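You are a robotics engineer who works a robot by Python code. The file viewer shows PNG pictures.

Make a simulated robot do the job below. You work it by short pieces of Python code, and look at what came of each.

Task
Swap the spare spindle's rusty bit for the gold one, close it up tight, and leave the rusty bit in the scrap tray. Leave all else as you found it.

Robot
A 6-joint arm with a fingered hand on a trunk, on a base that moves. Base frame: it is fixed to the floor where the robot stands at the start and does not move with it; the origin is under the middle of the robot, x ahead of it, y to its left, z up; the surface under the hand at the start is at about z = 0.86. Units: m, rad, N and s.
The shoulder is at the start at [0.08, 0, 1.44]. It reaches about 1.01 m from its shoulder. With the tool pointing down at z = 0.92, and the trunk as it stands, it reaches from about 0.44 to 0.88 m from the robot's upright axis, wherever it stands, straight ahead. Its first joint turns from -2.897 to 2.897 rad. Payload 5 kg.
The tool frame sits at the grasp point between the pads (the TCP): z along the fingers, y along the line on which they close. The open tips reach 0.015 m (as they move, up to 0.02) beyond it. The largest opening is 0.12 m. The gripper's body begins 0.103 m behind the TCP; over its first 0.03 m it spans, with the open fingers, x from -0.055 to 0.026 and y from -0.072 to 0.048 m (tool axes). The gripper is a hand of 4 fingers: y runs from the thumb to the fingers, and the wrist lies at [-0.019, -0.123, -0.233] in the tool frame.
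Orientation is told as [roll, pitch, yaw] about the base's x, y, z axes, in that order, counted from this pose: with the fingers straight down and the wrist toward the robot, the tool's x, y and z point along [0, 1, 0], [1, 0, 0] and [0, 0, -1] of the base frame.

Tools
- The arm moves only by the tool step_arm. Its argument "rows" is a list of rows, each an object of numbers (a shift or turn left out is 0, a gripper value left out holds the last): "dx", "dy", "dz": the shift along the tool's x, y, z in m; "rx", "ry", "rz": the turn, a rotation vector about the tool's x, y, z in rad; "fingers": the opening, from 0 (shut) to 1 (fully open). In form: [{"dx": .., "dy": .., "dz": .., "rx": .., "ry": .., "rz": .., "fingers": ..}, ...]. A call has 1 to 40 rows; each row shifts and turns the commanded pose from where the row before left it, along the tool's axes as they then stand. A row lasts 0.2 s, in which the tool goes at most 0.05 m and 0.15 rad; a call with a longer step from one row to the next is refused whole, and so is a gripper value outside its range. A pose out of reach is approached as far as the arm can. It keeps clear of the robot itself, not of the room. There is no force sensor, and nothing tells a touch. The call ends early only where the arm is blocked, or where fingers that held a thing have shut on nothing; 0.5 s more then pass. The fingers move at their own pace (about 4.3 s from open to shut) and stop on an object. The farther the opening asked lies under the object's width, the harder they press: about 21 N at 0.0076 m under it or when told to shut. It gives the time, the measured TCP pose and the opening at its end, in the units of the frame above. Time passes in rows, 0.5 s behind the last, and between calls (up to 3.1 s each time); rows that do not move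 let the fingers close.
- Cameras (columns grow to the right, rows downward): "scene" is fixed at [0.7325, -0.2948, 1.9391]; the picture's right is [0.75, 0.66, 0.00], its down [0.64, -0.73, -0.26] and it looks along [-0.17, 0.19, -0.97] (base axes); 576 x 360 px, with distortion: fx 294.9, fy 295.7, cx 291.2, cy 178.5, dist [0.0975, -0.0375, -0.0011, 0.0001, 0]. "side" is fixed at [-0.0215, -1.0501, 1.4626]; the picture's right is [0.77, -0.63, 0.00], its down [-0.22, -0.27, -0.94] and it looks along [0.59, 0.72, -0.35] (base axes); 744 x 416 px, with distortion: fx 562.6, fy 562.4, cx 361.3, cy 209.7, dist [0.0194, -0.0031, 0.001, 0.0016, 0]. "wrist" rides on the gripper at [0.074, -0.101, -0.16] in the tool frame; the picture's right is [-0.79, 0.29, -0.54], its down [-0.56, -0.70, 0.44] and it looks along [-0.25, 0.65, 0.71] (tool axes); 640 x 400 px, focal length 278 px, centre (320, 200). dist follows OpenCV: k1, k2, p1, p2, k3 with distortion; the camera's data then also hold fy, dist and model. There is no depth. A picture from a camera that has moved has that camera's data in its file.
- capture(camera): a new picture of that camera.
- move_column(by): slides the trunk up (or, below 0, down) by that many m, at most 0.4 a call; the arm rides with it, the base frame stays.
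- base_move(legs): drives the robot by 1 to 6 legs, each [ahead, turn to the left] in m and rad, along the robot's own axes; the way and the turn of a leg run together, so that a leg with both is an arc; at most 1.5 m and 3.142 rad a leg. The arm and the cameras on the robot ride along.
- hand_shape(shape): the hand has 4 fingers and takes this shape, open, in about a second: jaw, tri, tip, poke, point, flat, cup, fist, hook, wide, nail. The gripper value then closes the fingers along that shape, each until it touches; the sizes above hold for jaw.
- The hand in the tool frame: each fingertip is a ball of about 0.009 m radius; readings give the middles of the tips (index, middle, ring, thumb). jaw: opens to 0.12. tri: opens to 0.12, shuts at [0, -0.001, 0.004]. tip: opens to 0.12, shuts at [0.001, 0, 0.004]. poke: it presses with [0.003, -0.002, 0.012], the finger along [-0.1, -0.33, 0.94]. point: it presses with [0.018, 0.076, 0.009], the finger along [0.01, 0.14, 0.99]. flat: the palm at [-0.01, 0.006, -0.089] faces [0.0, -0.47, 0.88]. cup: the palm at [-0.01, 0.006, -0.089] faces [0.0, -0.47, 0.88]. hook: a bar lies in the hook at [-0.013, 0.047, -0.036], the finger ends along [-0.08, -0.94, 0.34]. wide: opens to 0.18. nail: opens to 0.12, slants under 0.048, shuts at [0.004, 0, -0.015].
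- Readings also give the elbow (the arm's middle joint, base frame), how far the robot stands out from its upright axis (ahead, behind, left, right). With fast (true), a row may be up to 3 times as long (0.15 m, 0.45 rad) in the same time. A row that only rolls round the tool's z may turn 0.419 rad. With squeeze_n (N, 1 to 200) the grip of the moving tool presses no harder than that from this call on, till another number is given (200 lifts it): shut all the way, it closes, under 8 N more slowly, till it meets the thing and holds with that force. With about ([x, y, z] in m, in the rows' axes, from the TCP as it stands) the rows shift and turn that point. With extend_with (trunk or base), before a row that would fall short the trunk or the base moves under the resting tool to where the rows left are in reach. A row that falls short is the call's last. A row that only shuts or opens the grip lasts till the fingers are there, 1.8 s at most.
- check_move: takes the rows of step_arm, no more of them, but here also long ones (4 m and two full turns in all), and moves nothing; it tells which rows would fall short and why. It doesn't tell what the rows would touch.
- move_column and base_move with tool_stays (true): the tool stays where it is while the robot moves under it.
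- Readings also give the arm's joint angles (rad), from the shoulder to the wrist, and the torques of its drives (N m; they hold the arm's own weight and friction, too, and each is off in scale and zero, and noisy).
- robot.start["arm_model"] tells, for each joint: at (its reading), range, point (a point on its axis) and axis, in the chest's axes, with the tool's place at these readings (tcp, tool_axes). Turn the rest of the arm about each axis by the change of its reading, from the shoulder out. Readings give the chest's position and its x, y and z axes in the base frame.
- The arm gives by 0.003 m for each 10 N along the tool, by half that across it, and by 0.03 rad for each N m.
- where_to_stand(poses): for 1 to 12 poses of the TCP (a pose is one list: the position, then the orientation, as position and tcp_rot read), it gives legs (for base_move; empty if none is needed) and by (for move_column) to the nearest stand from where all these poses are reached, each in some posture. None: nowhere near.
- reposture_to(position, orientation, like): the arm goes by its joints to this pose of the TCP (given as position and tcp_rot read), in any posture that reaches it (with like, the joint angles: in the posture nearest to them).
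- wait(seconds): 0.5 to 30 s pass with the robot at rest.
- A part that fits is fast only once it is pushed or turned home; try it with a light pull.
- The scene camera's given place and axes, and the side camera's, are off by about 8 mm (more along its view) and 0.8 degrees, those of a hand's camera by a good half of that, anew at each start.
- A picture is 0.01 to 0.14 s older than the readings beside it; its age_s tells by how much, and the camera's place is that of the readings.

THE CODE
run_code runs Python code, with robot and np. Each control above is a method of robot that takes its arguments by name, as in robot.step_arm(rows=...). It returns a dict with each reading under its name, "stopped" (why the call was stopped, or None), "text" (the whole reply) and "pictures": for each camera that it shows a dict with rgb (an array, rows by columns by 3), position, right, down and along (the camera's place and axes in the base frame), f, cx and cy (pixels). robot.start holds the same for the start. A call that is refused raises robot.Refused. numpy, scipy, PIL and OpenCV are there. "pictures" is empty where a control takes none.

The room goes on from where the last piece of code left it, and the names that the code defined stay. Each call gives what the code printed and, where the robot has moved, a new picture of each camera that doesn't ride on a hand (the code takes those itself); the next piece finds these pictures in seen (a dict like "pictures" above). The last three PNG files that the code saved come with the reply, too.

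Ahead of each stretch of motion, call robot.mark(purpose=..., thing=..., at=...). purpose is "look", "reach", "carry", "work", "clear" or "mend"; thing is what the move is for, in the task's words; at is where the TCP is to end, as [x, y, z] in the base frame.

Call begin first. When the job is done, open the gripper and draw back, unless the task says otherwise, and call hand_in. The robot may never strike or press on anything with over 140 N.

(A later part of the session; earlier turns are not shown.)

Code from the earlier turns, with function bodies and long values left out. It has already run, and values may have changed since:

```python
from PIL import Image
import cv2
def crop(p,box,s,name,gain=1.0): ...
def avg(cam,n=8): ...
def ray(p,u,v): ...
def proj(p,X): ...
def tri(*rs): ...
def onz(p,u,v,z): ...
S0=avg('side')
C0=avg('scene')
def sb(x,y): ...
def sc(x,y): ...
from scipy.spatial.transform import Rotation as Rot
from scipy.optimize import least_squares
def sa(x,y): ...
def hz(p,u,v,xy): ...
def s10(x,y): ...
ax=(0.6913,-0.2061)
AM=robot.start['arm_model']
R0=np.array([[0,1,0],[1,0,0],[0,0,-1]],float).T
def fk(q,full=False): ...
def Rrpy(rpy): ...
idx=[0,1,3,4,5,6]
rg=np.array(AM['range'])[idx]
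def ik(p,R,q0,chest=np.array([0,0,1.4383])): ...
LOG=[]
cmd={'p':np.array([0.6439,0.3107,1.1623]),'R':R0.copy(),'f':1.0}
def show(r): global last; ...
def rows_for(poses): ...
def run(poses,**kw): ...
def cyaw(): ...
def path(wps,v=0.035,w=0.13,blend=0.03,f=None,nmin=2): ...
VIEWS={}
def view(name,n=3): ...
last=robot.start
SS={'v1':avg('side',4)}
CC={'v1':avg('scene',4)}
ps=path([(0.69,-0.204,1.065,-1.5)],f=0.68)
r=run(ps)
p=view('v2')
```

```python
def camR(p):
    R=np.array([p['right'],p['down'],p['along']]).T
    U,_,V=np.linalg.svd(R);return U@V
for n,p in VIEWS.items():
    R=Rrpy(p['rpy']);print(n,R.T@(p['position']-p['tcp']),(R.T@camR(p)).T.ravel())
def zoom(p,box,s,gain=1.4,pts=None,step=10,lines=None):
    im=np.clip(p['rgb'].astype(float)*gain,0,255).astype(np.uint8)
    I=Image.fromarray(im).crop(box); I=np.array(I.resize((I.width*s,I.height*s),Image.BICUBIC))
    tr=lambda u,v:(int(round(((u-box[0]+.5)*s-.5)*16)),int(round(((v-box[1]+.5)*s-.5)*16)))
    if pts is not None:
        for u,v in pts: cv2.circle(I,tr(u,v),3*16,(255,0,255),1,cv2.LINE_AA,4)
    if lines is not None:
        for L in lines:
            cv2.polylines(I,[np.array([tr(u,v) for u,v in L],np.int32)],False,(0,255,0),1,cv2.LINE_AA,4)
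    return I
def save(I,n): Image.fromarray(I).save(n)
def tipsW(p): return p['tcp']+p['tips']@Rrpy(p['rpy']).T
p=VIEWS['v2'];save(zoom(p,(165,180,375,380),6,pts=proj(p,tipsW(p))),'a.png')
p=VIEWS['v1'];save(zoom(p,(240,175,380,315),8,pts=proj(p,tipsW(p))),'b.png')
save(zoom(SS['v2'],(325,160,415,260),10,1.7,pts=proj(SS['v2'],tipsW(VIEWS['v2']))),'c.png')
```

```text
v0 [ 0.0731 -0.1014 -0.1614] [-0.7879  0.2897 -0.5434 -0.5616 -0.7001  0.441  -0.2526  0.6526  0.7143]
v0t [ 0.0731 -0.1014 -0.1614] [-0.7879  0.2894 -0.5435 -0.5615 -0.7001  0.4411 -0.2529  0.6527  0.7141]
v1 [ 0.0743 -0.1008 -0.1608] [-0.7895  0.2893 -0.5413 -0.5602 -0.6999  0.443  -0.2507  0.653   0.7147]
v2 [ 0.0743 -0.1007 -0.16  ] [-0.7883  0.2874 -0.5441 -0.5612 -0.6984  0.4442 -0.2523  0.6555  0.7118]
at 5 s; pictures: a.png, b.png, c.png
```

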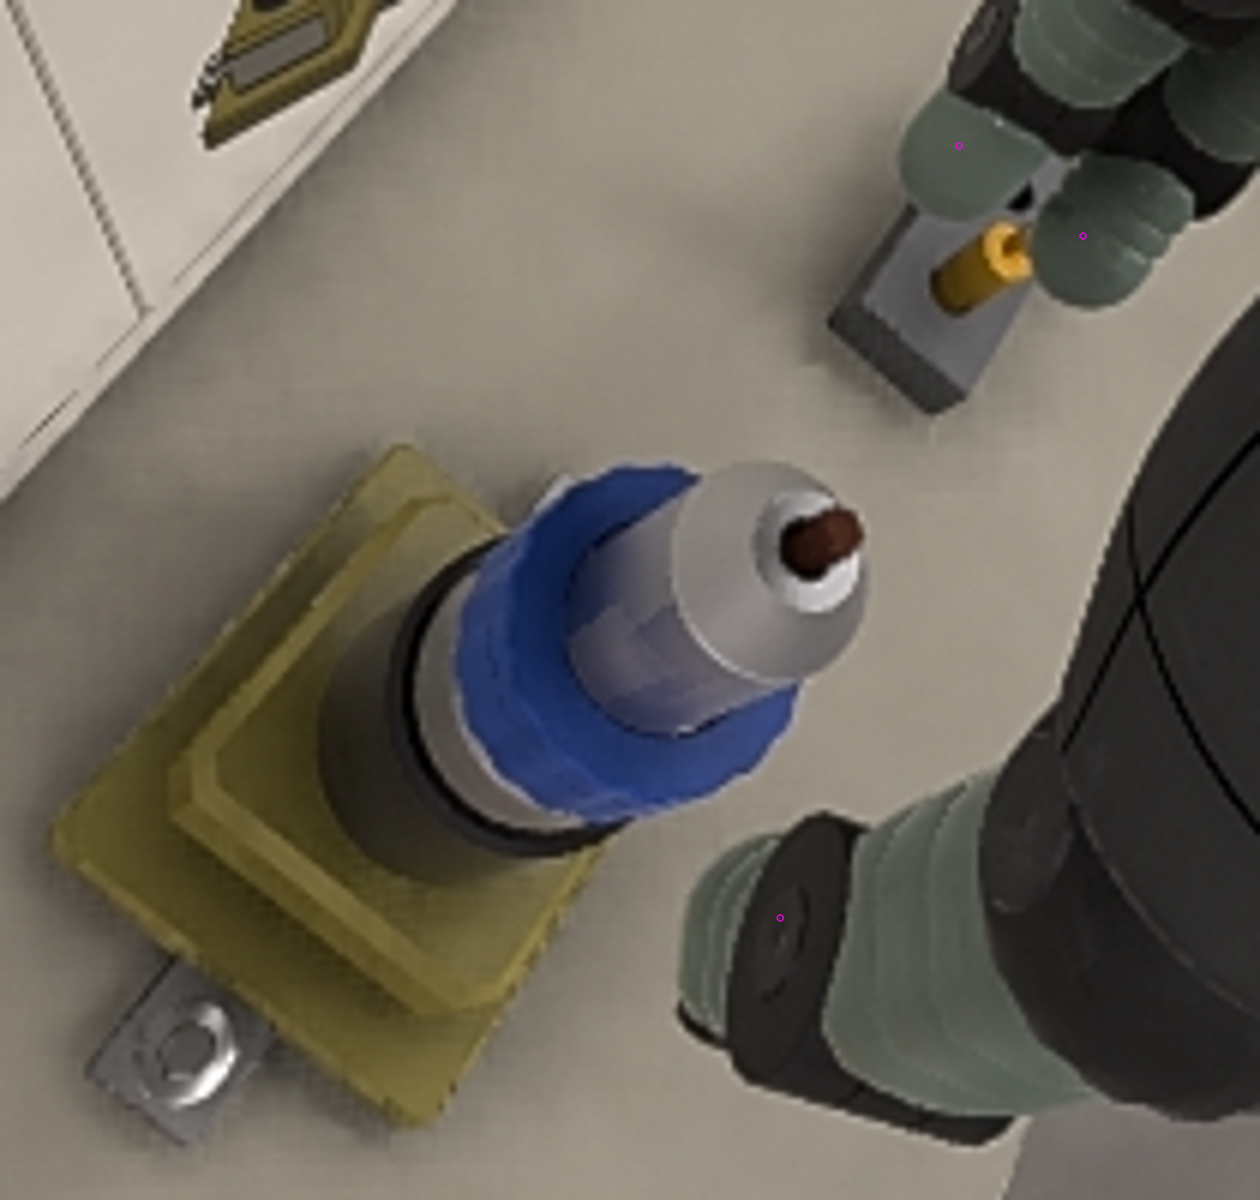

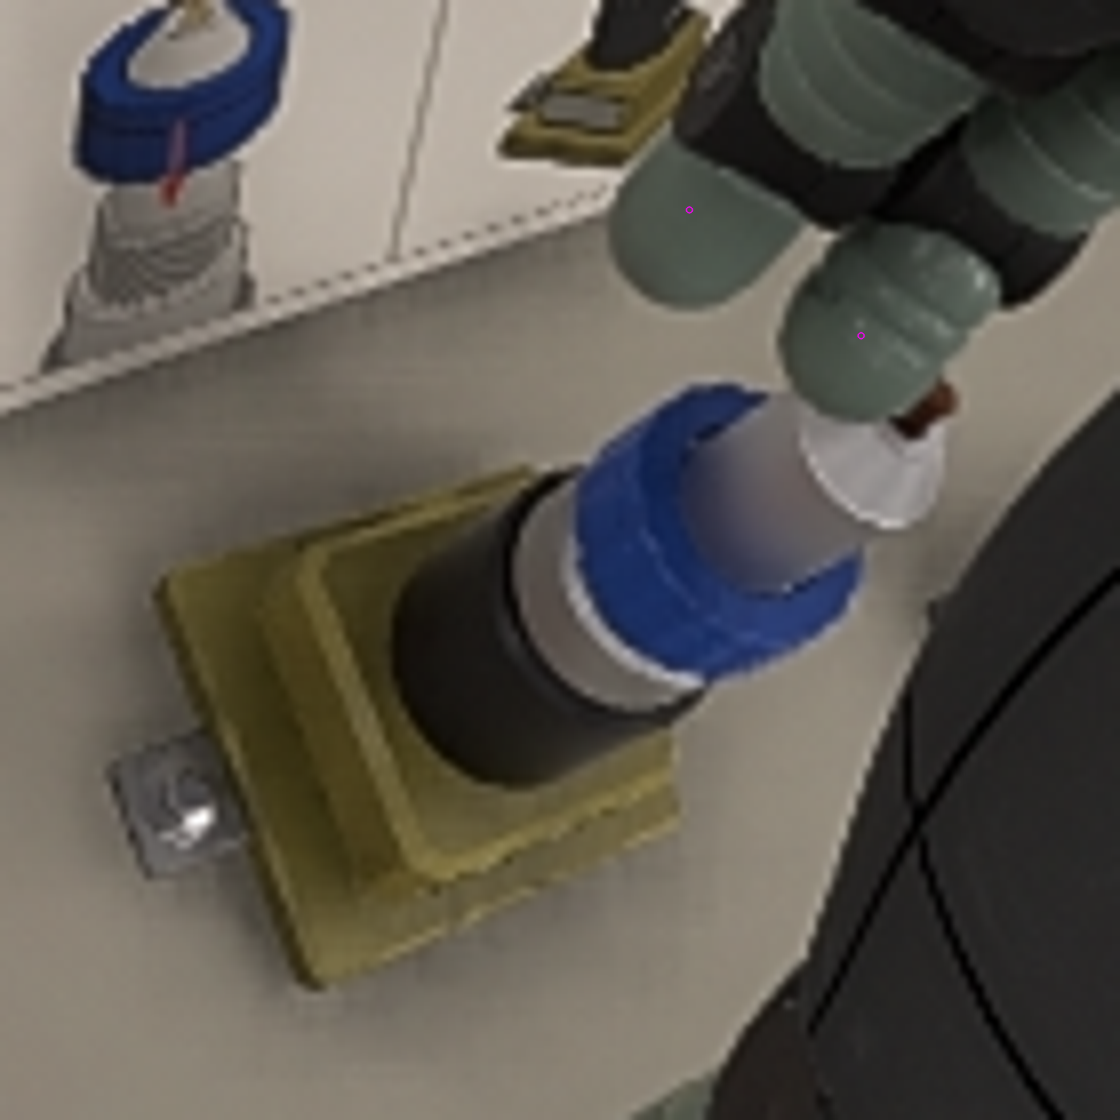

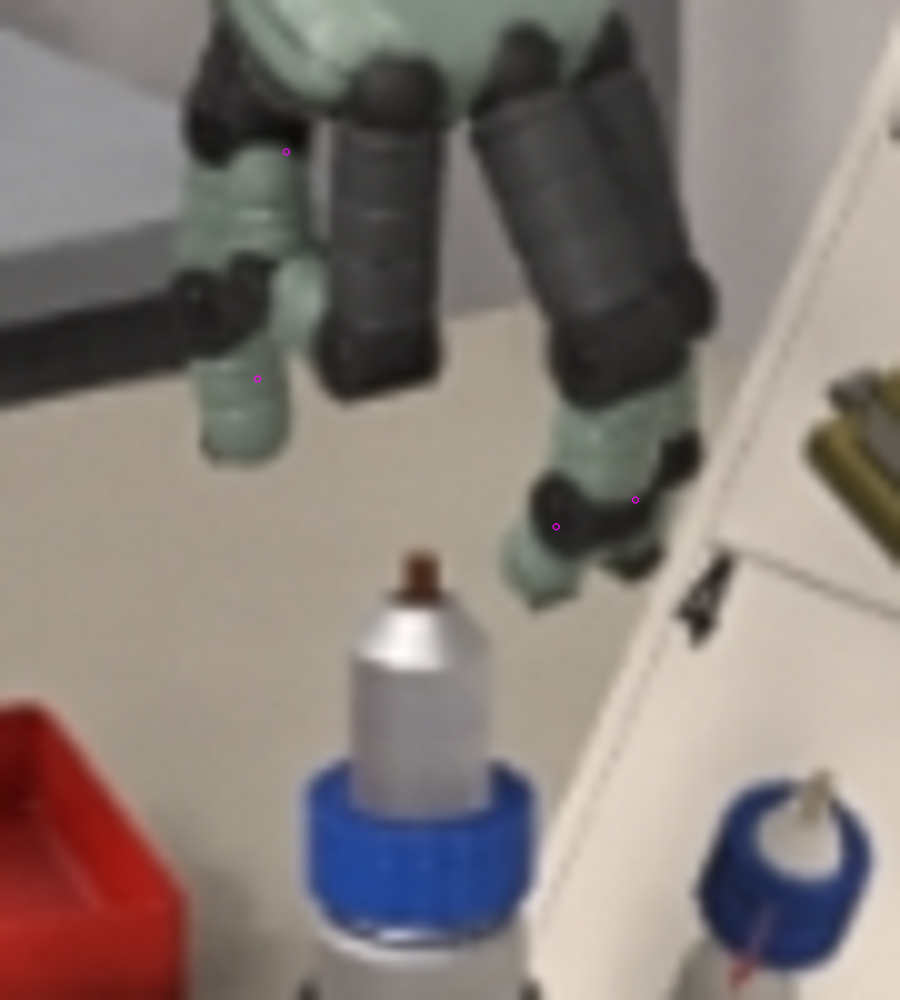

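```python
save(zoom(VIEWS['v2'],(60,40,300,360),4),'a.png')
save(zoom(VIEWS['v0t'],(320,280,560,400),6),'b.png')
save(zoom(SS['v1'],(280,110,370,190),10,1.7,pts=proj(SS['v1'],tipsW(VIEWS['v1']))),'c.png')
```

```text
at 5 s; pictures: a.png, b.png, c.png
```

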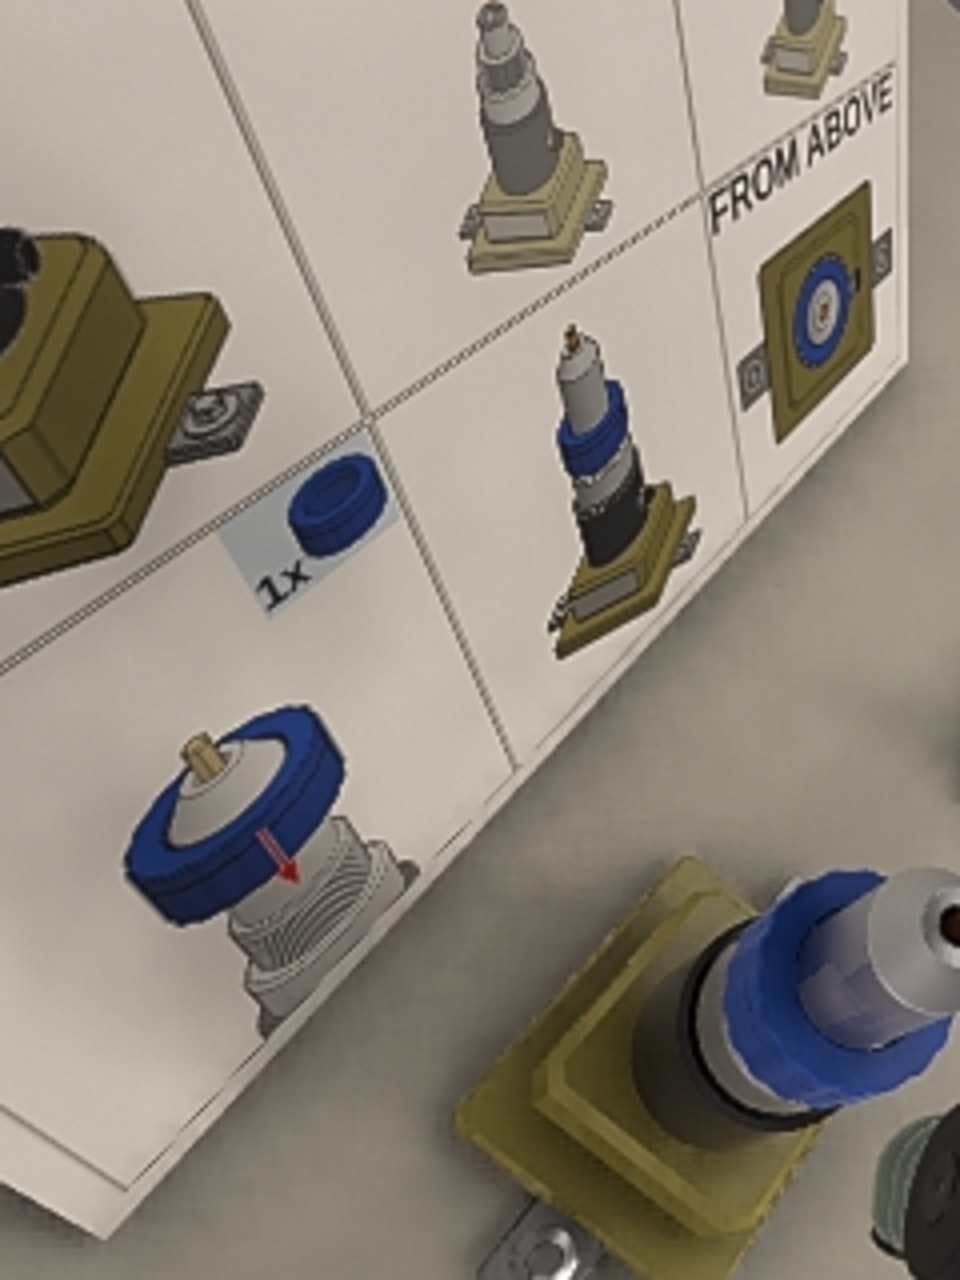

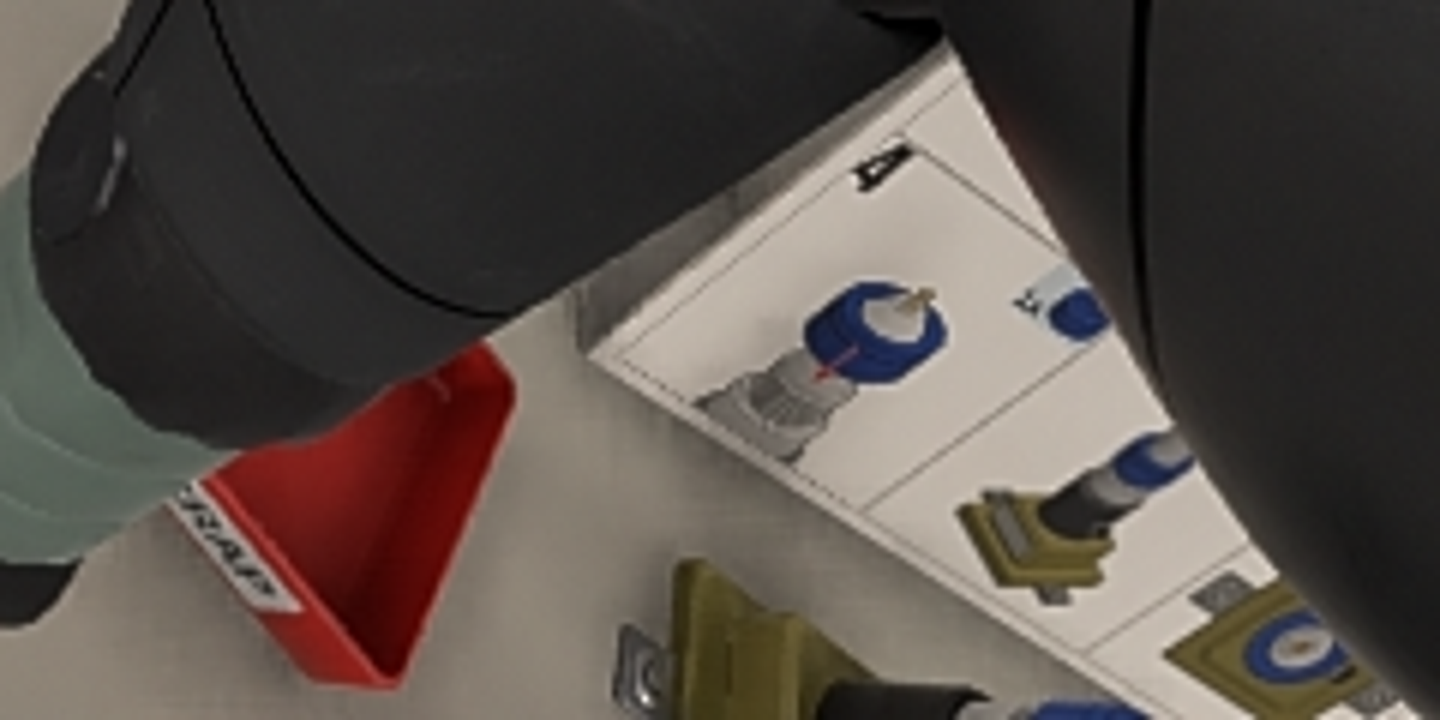

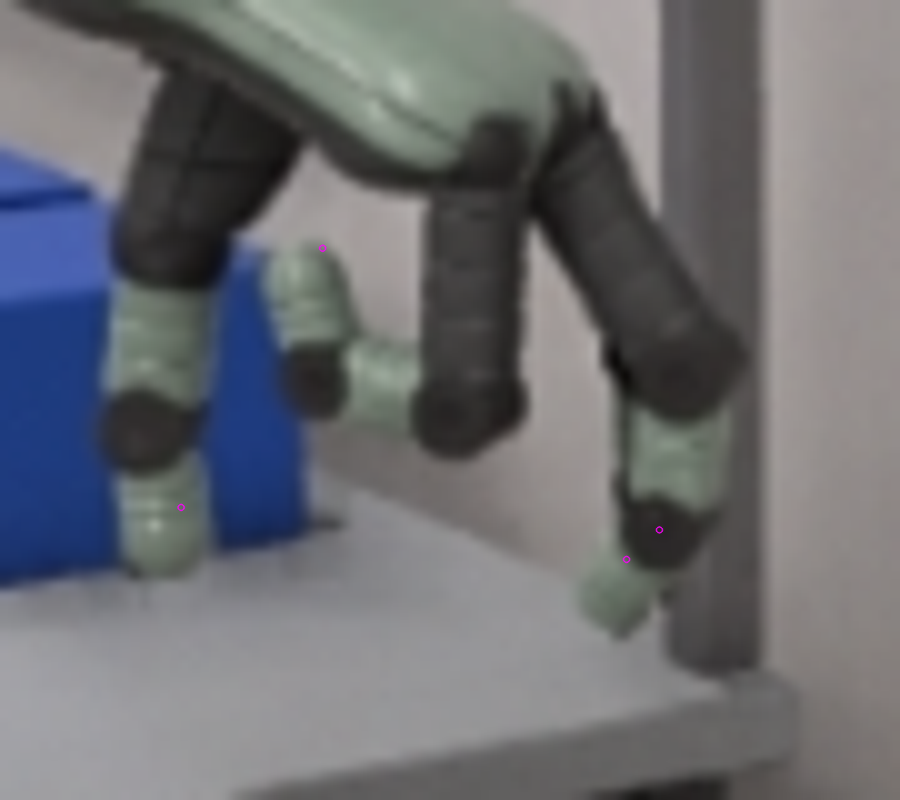

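```python
def Z(x0,y0,s): return lambda x,y:(x0+(x+.5)/s-.5,y0+(y+.5)/s-.5)
MP=np.array([0.074,-0.1009,-0.1604])
MR=Rot.from_matrix([Rrpy(VIEWS[n]['rpy']).T@camR(VIEWS[n]) for n in ['v0','v1','v2']]).mean().as_matrix()
OBS=[]  # (view, name, (u,v), sigma)
def add(view,z,d,sig=0.5):
    for k,v in d.items(): OBS.append((view,k,z(*v),sig))
add('v1',Z(215,35,6),{'G00':(110,62),'G01':(627,136),'G02':(930,183),'G10':(78,718),'G11':(525,652),'G12':(828,608),'G20':(50,1165),'G21':(445,1035),'BL':(20,1192),'TR':(1232,120)})
add('v1',Z(0,0,2),{'TL':(454,20)},0.7)
add('v2',Z(60,40,4),{'G11':(368,417),'G12':(701,194),'G13':(895,62),'G21':(516,768),'G22':(748,519),'G20':(127,1189),'BL':(107,1239),'BR':(908,361)})
add('v0t',Z(320,280,6),{'G10':(899,133),'G20':(614,356),'G21':(862,511),'G22':(1085,653),'BL':(588,355),'bolt':(648,672)})
add('v2',Z(165,180,6),{'bolt':(186,1052),'tip':(840,533),'nose':(808,552)},0.7)
add('v1',Z(240,175,8),{'bolt':(185,800),'tip':(940,398)},0.7)
add('side',sa,{'TL':(247,62),'TR':(1020,274),'BR':(712,1005),'G11':(327,451),'G12':(556,545),'G22':(436,837),'G21':(213,714),'G10':(132,373),'G01':(435,184),'G02':(681,256)},0.6)
add('side',s10,{'tip':(321,108),'nose':(320,152)})
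add('scene',sc,{'TL':(883,543),'BL':(587,397),'BR':(175,880),'G11':(552,627),'G12':(401,800),'G21':(463,552),'G22':(331,709),'tip':(404,383),'bolt':(459,350)},0.6)
TIPOBS=[]  # (camera view, pose view, finger, uv, sigma)
z=Z(165,180,6);TIPOBS+=[('v2','v2',0,z(960,159),0.8),('v2','v2',1,z(1091,250),0.8)]
z=Z(240,175,8);TIPOBS+=[('v1','v1',0,z(689,228),0.8),('v1','v1',1,z(858,343),0.8)]
z=Z(325,160,10);TIPOBS+=[('side','v2',3,z(244,420),0.7),('side','v2',1,z(541,564),0.7)]
z=Z(280,110,10);TIPOBS+=[('side','v1',3,z(163,537),0.7),('side','v1',1,z(614,597),0.7),('side','v1',2,z(304,281),0.7)]
def toolpose(p):
    R=camR(p)@MR.T;return p['position']-R@MP,R
def rv(w): return Rot.from_rotvec(w).as_matrix()
def mkcam(p,pos,R):
    q=dict(p);q['position']=pos;q['right'],q['down'],q['along']=R.T;return q
def fproj(p,X):
    Y=(np.atleast_2d(X)-p['position'])@np.array([p['right'],p['down'],p['along']]).T
    x,y=Y[:,0]/Y[:,2],Y[:,1]/Y[:,2]
    if 'dist' in p:
        k1,k2,p1,p2,k3=p['dist'];r2=x*x+y*y;k=1+k1*r2+k2*r2*r2
        x,y=x*k+2*p1*x*y+p2*(r2+2*x*x),y*k+p1*(r2+2*y*y)+2*p2*x*y
    return np.c_[x*p['f']+p['cx'],y*p.get('fy',p['f'])+p['cy']]
CAL={}
def BA(verbose=True):
    vs=sorted({o[0] for o in OBS if o[0] in VIEWS}|{o[1] for o in TIPOBS})
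    raw=lambda v:{'side':S0,'scene':C0}.get(v) or VIEWS[v]
    names=[n for n in sorted({o[1] for o in OBS}) if len({o[0] for o in OBS if o[1]==n})>1]
    X0=np.array([tri(*[ray(raw(o[0]),*o[2]) for o in OBS if o[1]==n])[0] for n in names])
    tp={v:toolpose(VIEWS[v]) for v in vs}
    nv=len(vs)
    def unpack(x):
        cams={};tools={}
        for i,v in enumerate(['side','scene']):
            d=x[6+6*i:12+6*i];cams[v]=mkcam(raw(v),raw(v)['position']+d[:3],rv(d[3:])@camR(raw(v)))
        for i,v in enumerate(vs):
            d=x[18+6*i:24+6*i];t=tp[v][0]+d[:3];R=rv(d[3:])@tp[v][1];tools[v]=(t,R)
            cams[v]=mkcam(VIEWS[v],t+R@(MP+x[:3]),R@rv(x[3:6])@MR)
        return cams,tools,dict(zip(names,x[18+6*nv:].reshape(-1,3)))
    sg=np.r_[[.003]*3,[.005]*3,([.006]*3+[.009]*3)*2,([.0004]*3+[.0015]*3)*nv]
    def res(x,lab=False):
        cams,tools,X=unpack(x);out=[];L=[]
        for v,n,uv,s in OBS:
            if n in X: out.append((fproj(cams[v],X[n])[0]-uv)/s);L.append((v,n))
        for cv,v,k,uv,s in TIPOBS:
            t,R=tools[v];out.append((fproj(cams[cv],t+R@VIEWS[v]['tips'][k])[0]-uv)/s);L.append((cv,v,k))
        if lab: return list(zip(L,out))
        return np.r_[np.ravel(out),x[:len(sg)]/sg]
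    s=least_squares(res,np.r_[np.zeros(len(sg)),X0.ravel()],loss='soft_l1',f_scale=2,x_scale=1e-3)
    cams,tools,X=unpack(s.x);C=np.sqrt(np.diag(np.linalg.inv(s.jac.T@s.jac)))
    CAL.update(cams=cams,tools=tools,X=X,m=s.x[:6])
    if verbose:
        print('cost',s.cost,'mount',s.x[:6],C[:6]);print('side',s.x[6:12],'scene',s.x[12:18])
        for i,n in enumerate(names): print(n,X[n],C[len(sg)+3*i:len(sg)+3*i+3])
        for l,e in res(s.x,True):
            if np.abs(e).max()>2: print('big',l,e)
def wcam(p):
    t,R=toolpose(p);m=CAL['m'];return mkcam(p,t+R@(MP+m[:3]),R@rv(m[3:])@MR)
def fix(p,name):
    q=dict(CAL['cams'][name]);q['rgb']=p['rgb'];return q
BA()
def circ(c,r,n=60,ax=(0,0,1)):
    ax=np.array(ax,float);ax/=np.linalg.norm(ax);a=np.cross(ax,[1,0,0]);a/=np.linalg.norm(a);b=np.cross(ax,a)
    t=np.linspace(0,2*np.pi,n);return np.array(c)+r*(np.outer(np.cos(t),a)+np.outer(np.sin(t),b))
AX=(CAL['X']['tip'][:2]+CAL['X']['nose'][:2])/2
prof=[]
for n,a,b in [('tip',(303,108),(339,108)),('nose top',(283,152),(358,152)),('nose cyl top',(250,197),(388,197)),('nut top',(203,342),(438,342)),('nut bot',(206,445),(436,445)),('black top',(200,540),(440,540)),('black bot',(202,725),(438,725))]:
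    A=hz(CAL['cams']['side'],*s10(*a),AX);B=hz(CAL['cams']['side'],*s10(*b),AX);print(n,(A+B)/2,np.linalg.norm(A-B));prof.append(((A[2]+B[2])/2,np.linalg.norm(A-B)/2))
p=CAL['cams']['v2'];save(zoom(p,(205,240,325,340),10,lines=[fproj(p,circ([*AX,z],r)) for z,r in prof]),'a.png')
p=CAL['cams']['v1'];save(zoom(p,(280,205,370,285),12,lines=[fproj(p,circ([*AX,z],r)) for z,r in prof]),'b.png')
print(CAL['tools']['v2'][0],toolpose(VIEWS['v2'])[0])
```

```text
cost 17.559984486141886 mount [0.0007 0.0038 0.0005 0.0013 0.006  0.0061] [0.0006 0.0011 0.0011 0.0029 0.002  0.0031]
side [ 0.0008  0.0005 -0.0006  0.0031 -0.0073 -0.0014] scene [0.0014 0.0016 0.0008 0.0038 0.0033 0.0037]
BL [ 0.7885 -0.1066  0.868 ] [0.0008 0.0013 0.0017]
BR [ 0.78   -0.5259  0.868 ] [0.0017 0.0019 0.0019]
G01 [ 0.9186 -0.2485  1.1006] [0.0014 0.0017 0.0014]
G02 [ 0.9218 -0.3793  1.0965] [0.0016 0.002  0.0016]
G10 [ 0.8569 -0.1178  0.9861] [0.0012 0.0014 0.0015]
G11 [ 0.8545 -0.25    0.9872] [0.0011 0.0013 0.0014]
G12 [ 0.8511 -0.3823  0.9881] [0.0013 0.0016 0.0014]
G20 [ 0.7921 -0.1159  0.8712] [0.0009 0.0013 0.0017]
G21 [ 0.7893 -0.2486  0.8745] [0.001  0.0013 0.0016]
G22 [ 0.7867 -0.3835  0.8741] [0.0013 0.0015 0.0016]
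TL [ 0.9375 -0.1091  1.1261] [0.0015 0.0014 0.0013]
TR [ 0.9295 -0.5258  1.1273] [0.0019 0.0022 0.0017]
bolt [ 0.6997 -0.1436  0.8667] [0.0008 0.0012 0.0018]
nose [ 0.6917 -0.2038  1.0365] [0.0008 0.001  0.0012]
tip [ 0.6922 -0.2035  1.0458] [0.0007 0.0009 0.0011]
big ('scene', 'G12') [2.1432 1.7508]
tip [ 0.6922 -0.2038  1.0463] 0.007559510887689893
nose top [ 0.6921 -0.2038  1.0364] 0.01579327310772612
nose cyl top [ 0.6918 -0.2038  1.0263] 0.0291410830536926
nut top [ 0.692  -0.2044  0.9932] 0.05007725893260556
nut bot [ 0.6922 -0.2046  0.9692] 0.04934403379157922
black top [ 0.6921 -0.2046  0.9469] 0.05180972631915357
black bot [ 0.6924 -0.2047  0.9024] 0.0515743542038822
[ 0.69   -0.2031  1.0668] [ 0.6899 -0.2032  1.0668]
at 5 s; pictures: a.png, b.png
```

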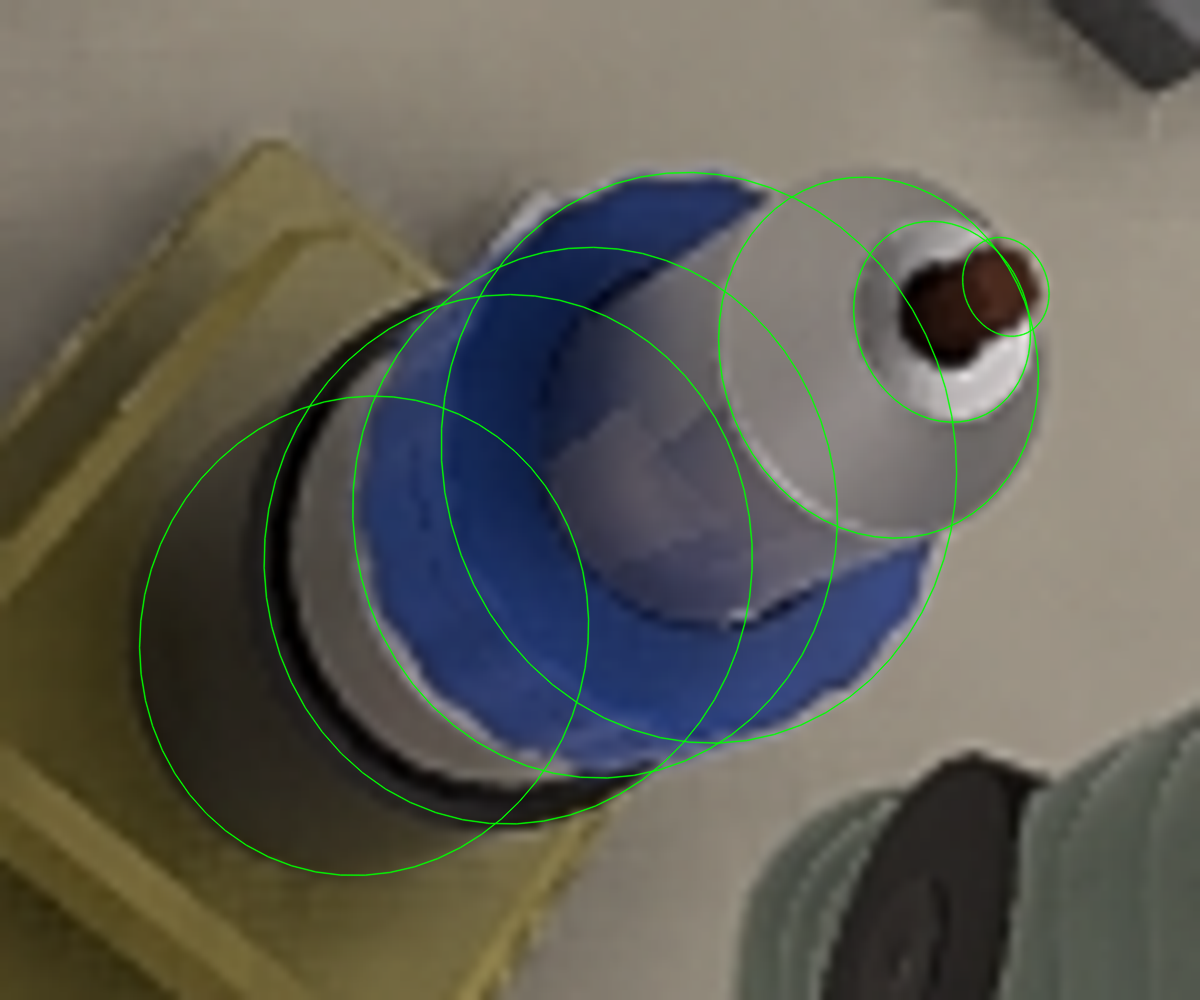

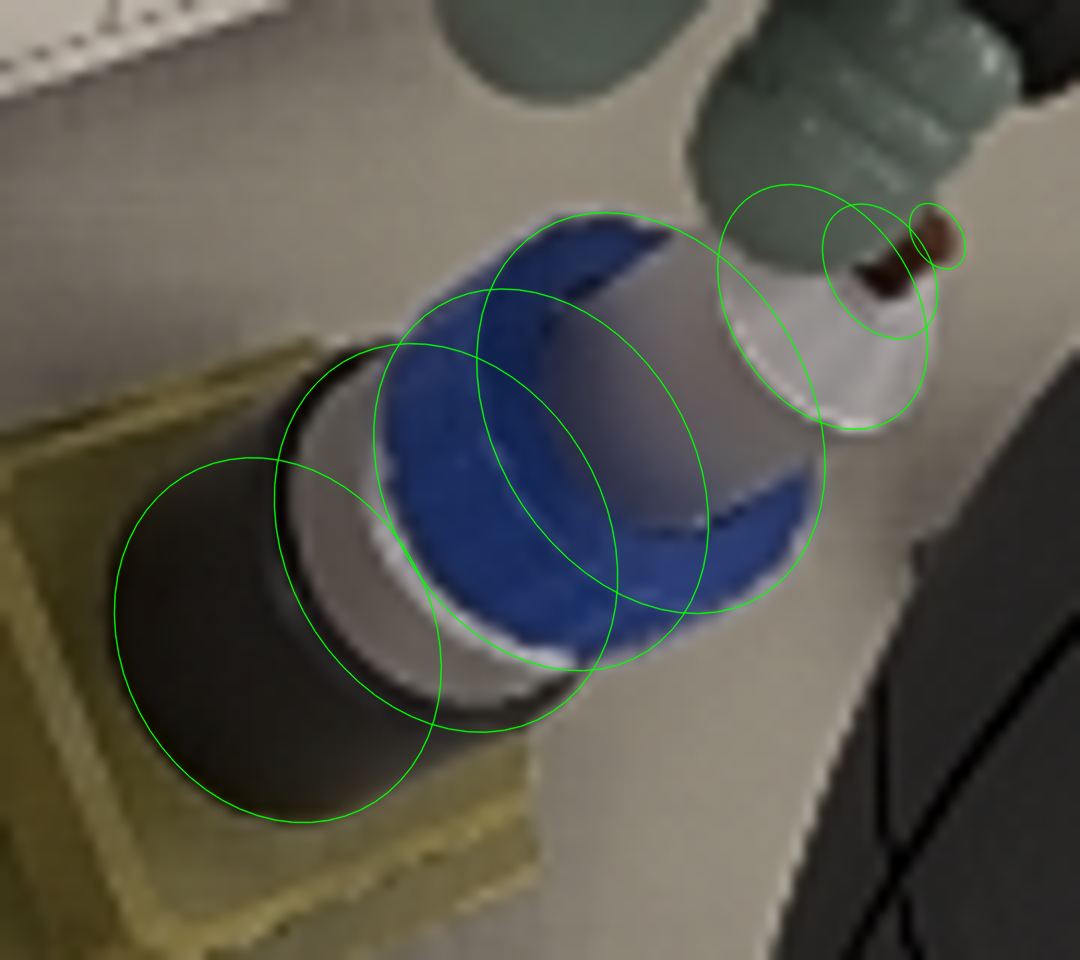

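```python
AX=np.array([0.692,-0.2038])
ps=path([(*AX,1.04,-1.7),(*AX,0.986,-2.05)],v=0.02,f=0.58)
print(robot.check_move(rows=rows_for(ps)[0])['text'])
r=run(ps)
p=view('v3');SS['v3']=avg('side',4)
w=wcam(p);print(toolpose(p)[0])
prof=[(1.0458,0.0035),(1.0366,0.0078),(1.027,0.0147),(0.994,0.0243),(0.971,0.0243),(0.9469,0.026),(0.902,0.026)]
save(zoom(w,(230,170,410,370),6,lines=[fproj(w,circ([*AX,z],r)) for z,r in prof],pts=fproj(w,tipsW(p))),'a.png')
s=fix(SS['v3'],'side');save(zoom(s,(325,180,415,280),10,1.7,pts=fproj(s,tipsW(p))),'b.png')
```

```text
every row is in reach
fingertips at the last pose, as now bent (base frame): [[0.679, -0.253, 0.982], [0.658, -0.242, 0.982], [0.666, -0.181, 1.053], [0.715, -0.158, 0.984]]
t 7.2 stopped None pos [0.6918, -0.2035, 0.9871] rot [0.001, -0.001, -2.052] w 0.0691
  cmd [ 0.692  -0.2038  0.986 ] [ 0.    0.   -2.05] err mm [-0.2  0.3  1.1]
  tips [[0.0104, 0.0429, 0.0051], [-0.0124, 0.044, 0.0047], [-0.0328, -0.0082, -0.0647], [0.0002, -0.0433, 0.0028]]
  q [0.131, 0.794, 0.0, 1.004, -0.658, -1.962, 1.716] tau [-0.06, 24.3, -1.15, 8.5, -1.27, -0.31, 0.07] chest [0.0001, -0.0004, 1.4383]
[ 0.6926 -0.2036  0.9883]
at 7 s; pictures: scene, side, a.png, b.png
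```

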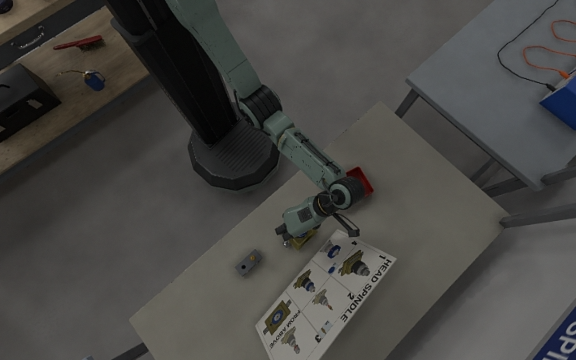

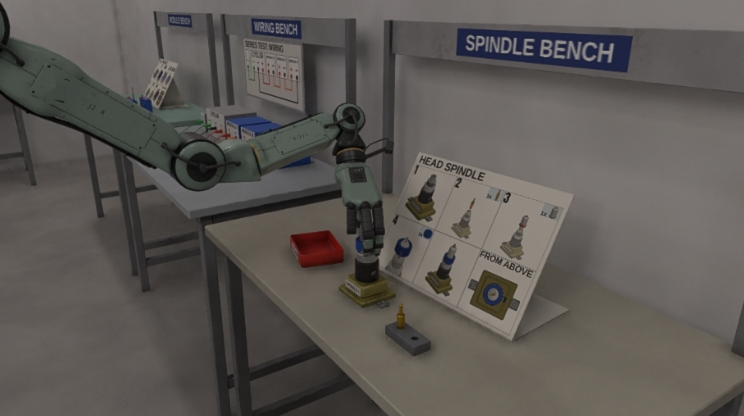

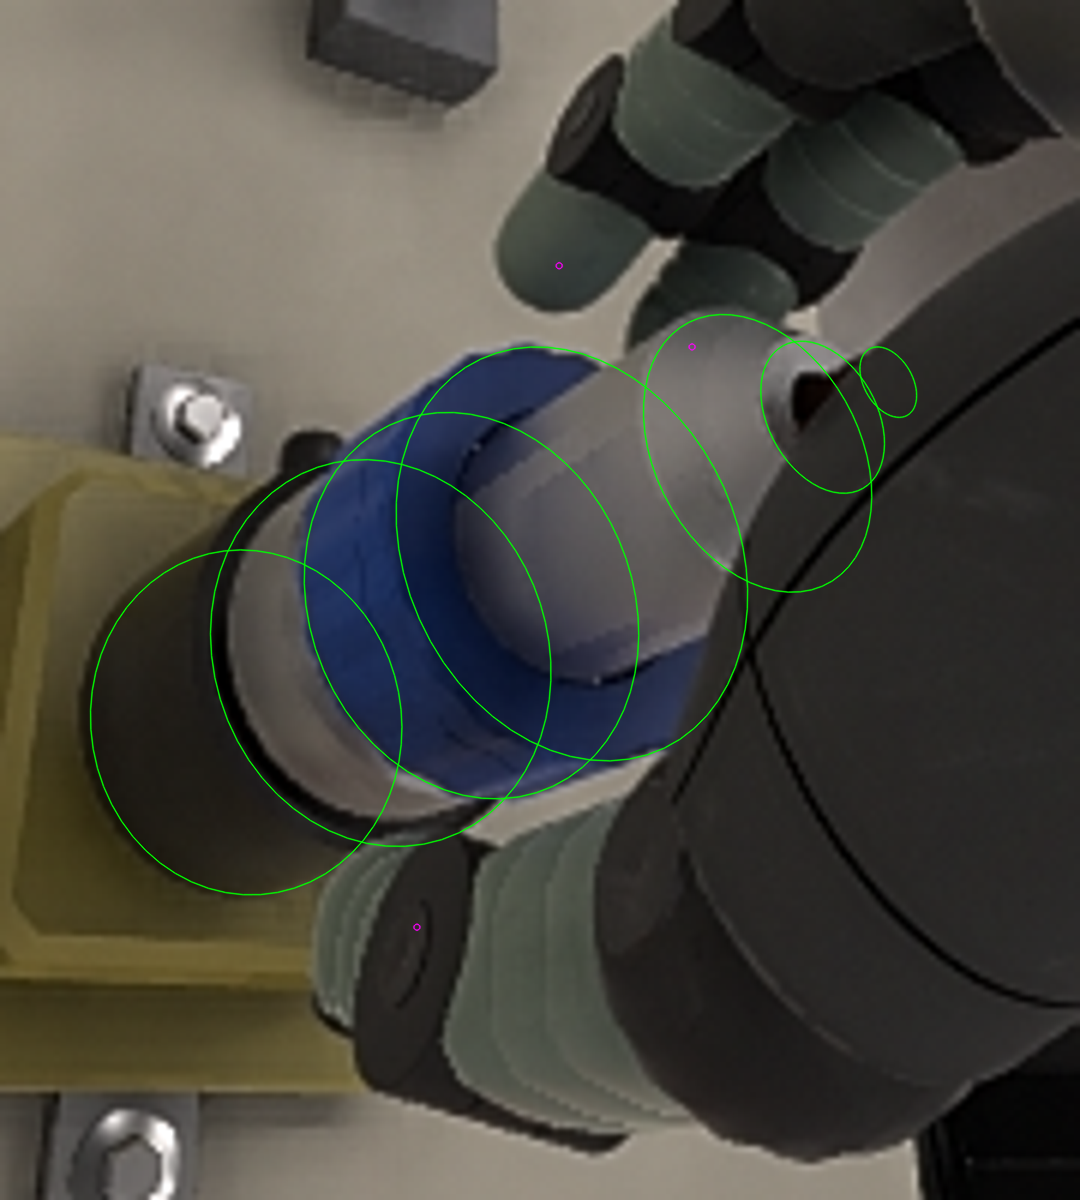

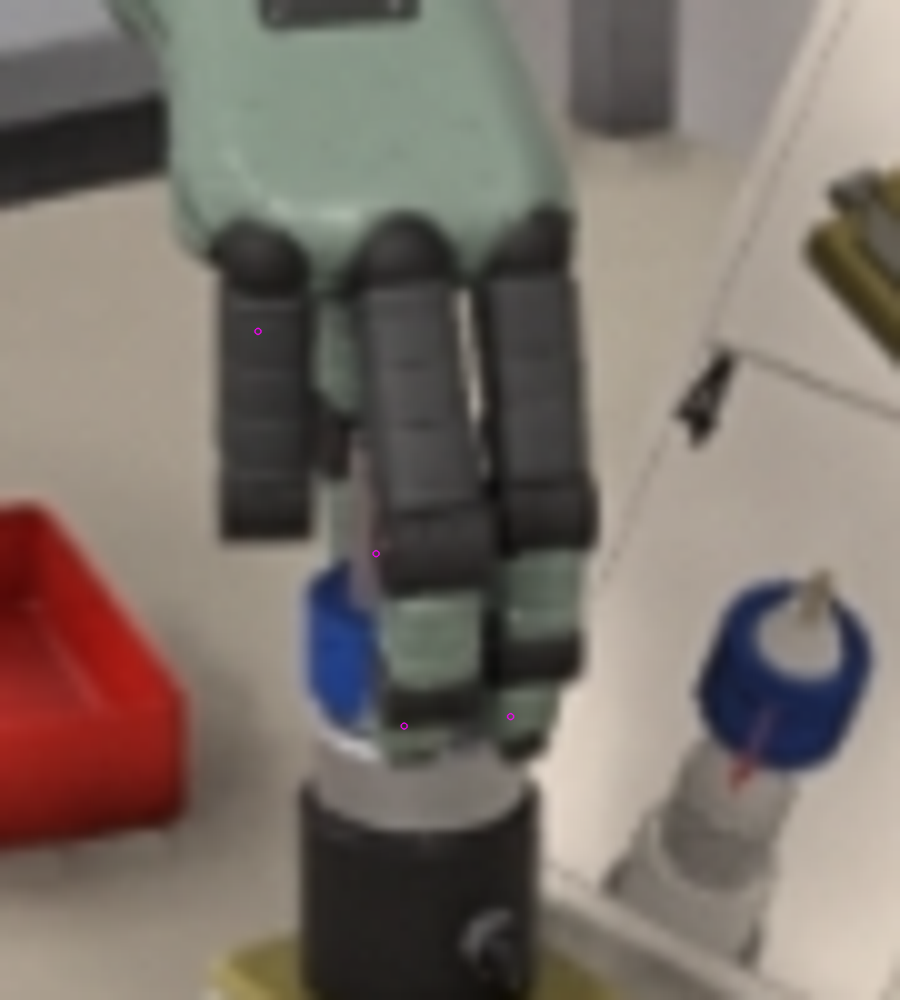

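```python
def grip(f,n=1,**kw): return run([(cmd['p'].copy(),cmd['R'],f)]*n,**kw)
robot.mark(purpose='work',thing='blue nut of the spare spindle',at=[*map(float,AX),0.987])
r=grip(0.30,2)
p=view('g1');print(toolpose(p)[0])
def wz(p,box=(230,170,410,370),s=6,pr=None,ax=None,gain=1.5):
    w=wcam(p);a=AX if ax is None else ax
    return zoom(w,box,s,gain,lines=[fproj(w,circ([*a,z],r)) for z,r in (pr or [])])
if 0.04<r['width']<0.053:
    r=run(path([(*AX,0.9864,-1.0)],w=0.14))
    p=view('g2');print(toolpose(p)[0])
    save(np.hstack([wz(VIEWS[n],(260,190,380,330),7) for n in ['g1','g2']]),'a.png')
```

```text
t 8.9 stopped None pos [0.6912, -0.2037, 0.9873] rot [0.001, 0.001, -2.051] w 0.043
  cmd [ 0.692  -0.2038  0.986 ] [ 0.    0.   -2.05] err mm [-0.8  0.1  1.3]
  tips [[0.0113, 0.0297, 0.0043], [-0.0121, 0.0283, 0.0043], [-0.0331, -0.0077, -0.0729], [-0.0007, -0.0312, 0.0024]]
  q [0.131, 0.792, 0.0, 1.005, -0.658, -1.96, 1.714] tau [-0.43, 24.13, -1.52, 8.98, -1.11, 0.04, 0.08] chest [0.0001, -0.0004, 1.4384]
[ 0.6924 -0.2035  0.9877]
t 11.2 stopped None pos [0.6934, -0.2029, 0.9886] rot [-0.002, -0.004, -0.995] w 0.0403
  cmd [ 0.692  -0.2038  0.9864] [ 0.  0. -1.] err mm [1.4 0.9 2.2]
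  tips [[0.0114, 0.0291, 0.0059], [-0.0105, 0.0299, 0.0047], [-0.0327, -0.0047, -0.0785], [-0.0009, -0.0304, 0.0035]]
  q [0.204, 0.48, 0.0, 1.576, -0.445, -1.567, 0.679] tau [0.8, 17.36, -1.07, 8.57, -0.72, 0.45, -0.04] chest [0.0003, -0.0001, 1.4383]
[ 0.6923 -0.2031  0.9881]
at 11 s; pictures: scene, side, a.png
```

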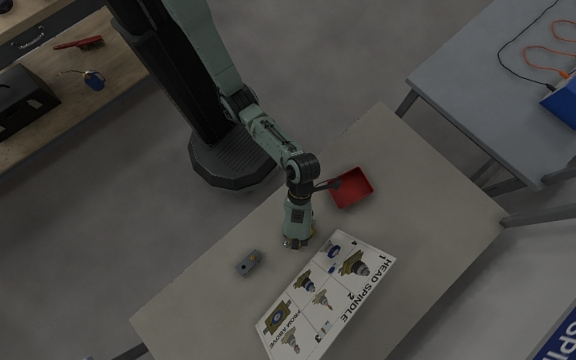

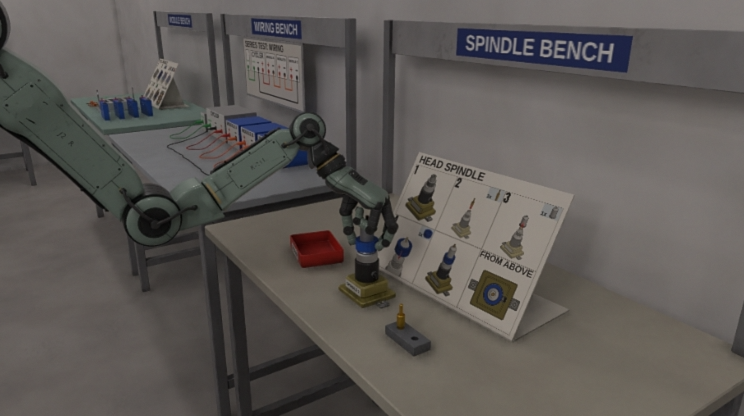

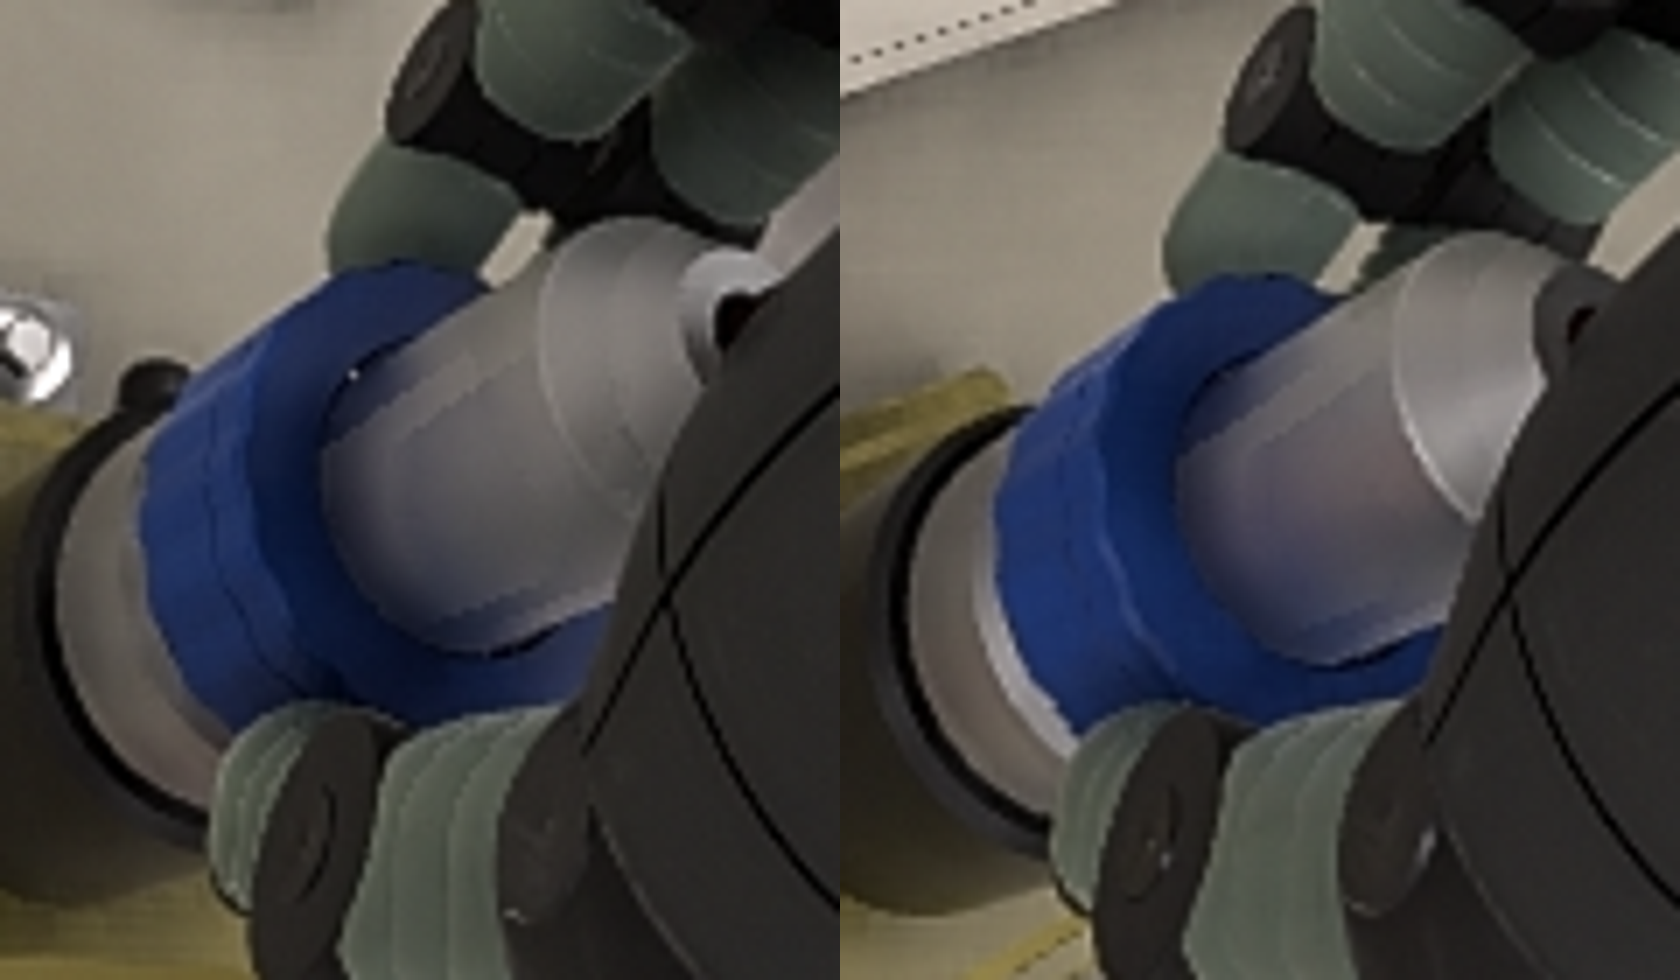

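```python
from scipy.ndimage import map_coordinates, gaussian_filter
def unwrap(w,ax,r,z0,z1,a0=-1.4,a1=1.4,res=0.0001,gain=1.6,ref=None):
    ac=np.arctan2(*(w['position'][:2]-ax)[::-1]) if ref is None else ref
    A,Zz=np.meshgrid(ac+np.arange(a0,a1,res/0.025),np.arange(z1,z0,-res))
    X=np.c_[ax[0]+r*np.cos(A).ravel(),ax[1]+r*np.sin(A).ravel(),Zz.ravel()]
    uv=fproj(w,X)
    I=np.stack([map_coordinates(w['rgb'][...,c].astype(float),[uv[:,1],uv[:,0]],order=3).reshape(A.shape) for c in range(3)],-1)
    return np.clip(I*gain,0,255).astype(np.uint8)
def edgepts(w,c,r,angs,fn,sign=1,win=3.0):
    """sub-pixel edges near a projected circle; angs relative to the camera's bearing"""
    ac=np.arctan2(*(w['position'][:2]-c[:2])[::-1]);G=gaussian_filter(fn(w['rgb'].astype(float)),0.5);out=[]
    for a in angs:
        P=lambda a,r:fproj(w,[c[0]+r*np.cos(a+ac),c[1]+r*np.sin(a+ac),c[2]])[0]
        u=P(a,r);t=P(a+.01,r)-u;n=np.array([t[1],-t[0]]);n/=np.linalg.norm(n)
        if n@(P(a,r*1.05)-u)<0:n=-n
        s=np.arange(-win,win,0.05);g=np.gradient(map_coordinates(G,[u[1]+s*n[1],u[0]+s*n[0]],order=3))*sign
        k=np.argmax(g)
        if 1<k<len(s)-2: out.append(u+s[k]*n)
    return np.array(out)
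def backz(w,uv,z):
    d=np.c_[(uv[:,0]-w['cx'])/w['f'],(uv[:,1]-w['cy'])/w['f'],np.ones(len(uv))]@np.array([w['right'],w['down'],w['along']])
    return w['position']+d*((z-w['position'][2])/d[:,2])[:,None]
blue=lambda I:(I[...,2]-I[...,0])/(I.sum(-1)+30)
gray=lambda I:I.mean(-1)
def fitz(w,uv,ax,r,z0):
    s=least_squares(lambda z:(np.linalg.norm(backz(w,uv,z[0])[:,:2]-ax,axis=1)-r)*1e3,[z0],loss='soft_l1',f_scale=.3,x_scale=1e-3);return s.x[0],np.std(s.fun)
def nuth(n,z0=0.971):
    w=wcam(VIEWS[n]);an=np.linspace(-0.9,0.3,30)
    a=fitz(w,edgepts(w,np.r_[AX,z0],0.0243,an,blue,-1,5),AX,0.0243,z0)
    b=fitz(w,edgepts(w,np.r_[AX,0.948],0.023,an,gray,-1,3),AX,0.023,0.948)
    print(n,'nut bottom',np.array(a),'collar',np.array(b),'diff mm',round((a[0]-b[0])*1e3,2))
for n in ['v1','v2','v3','g1','g2']: nuth(n)
save(np.hstack([unwrap(wcam(VIEWS[n]),AX,0.024,0.935,1.0,-1.4,0.9,gain=2) for n in ['v3','g1','g2']]),'a.png')
```

```text
v1 nut bottom [0.9707 0.3513] collar [0.9458 0.4789] diff mm 24.91
v2 nut bottom [0.9717 0.234 ] collar [0.9468 0.201 ] diff mm 24.87
v3 nut bottom [0.9703 0.3187] collar [0.9456 0.2305] diff mm 24.73
g1 nut bottom [0.9702 0.2833] collar [0.9455 0.1917] diff mm 24.68
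g2 nut bottom [0.9726 0.3513] collar [0.948  0.3083] diff mm 24.67
at 11 s; pictures: a.png
```

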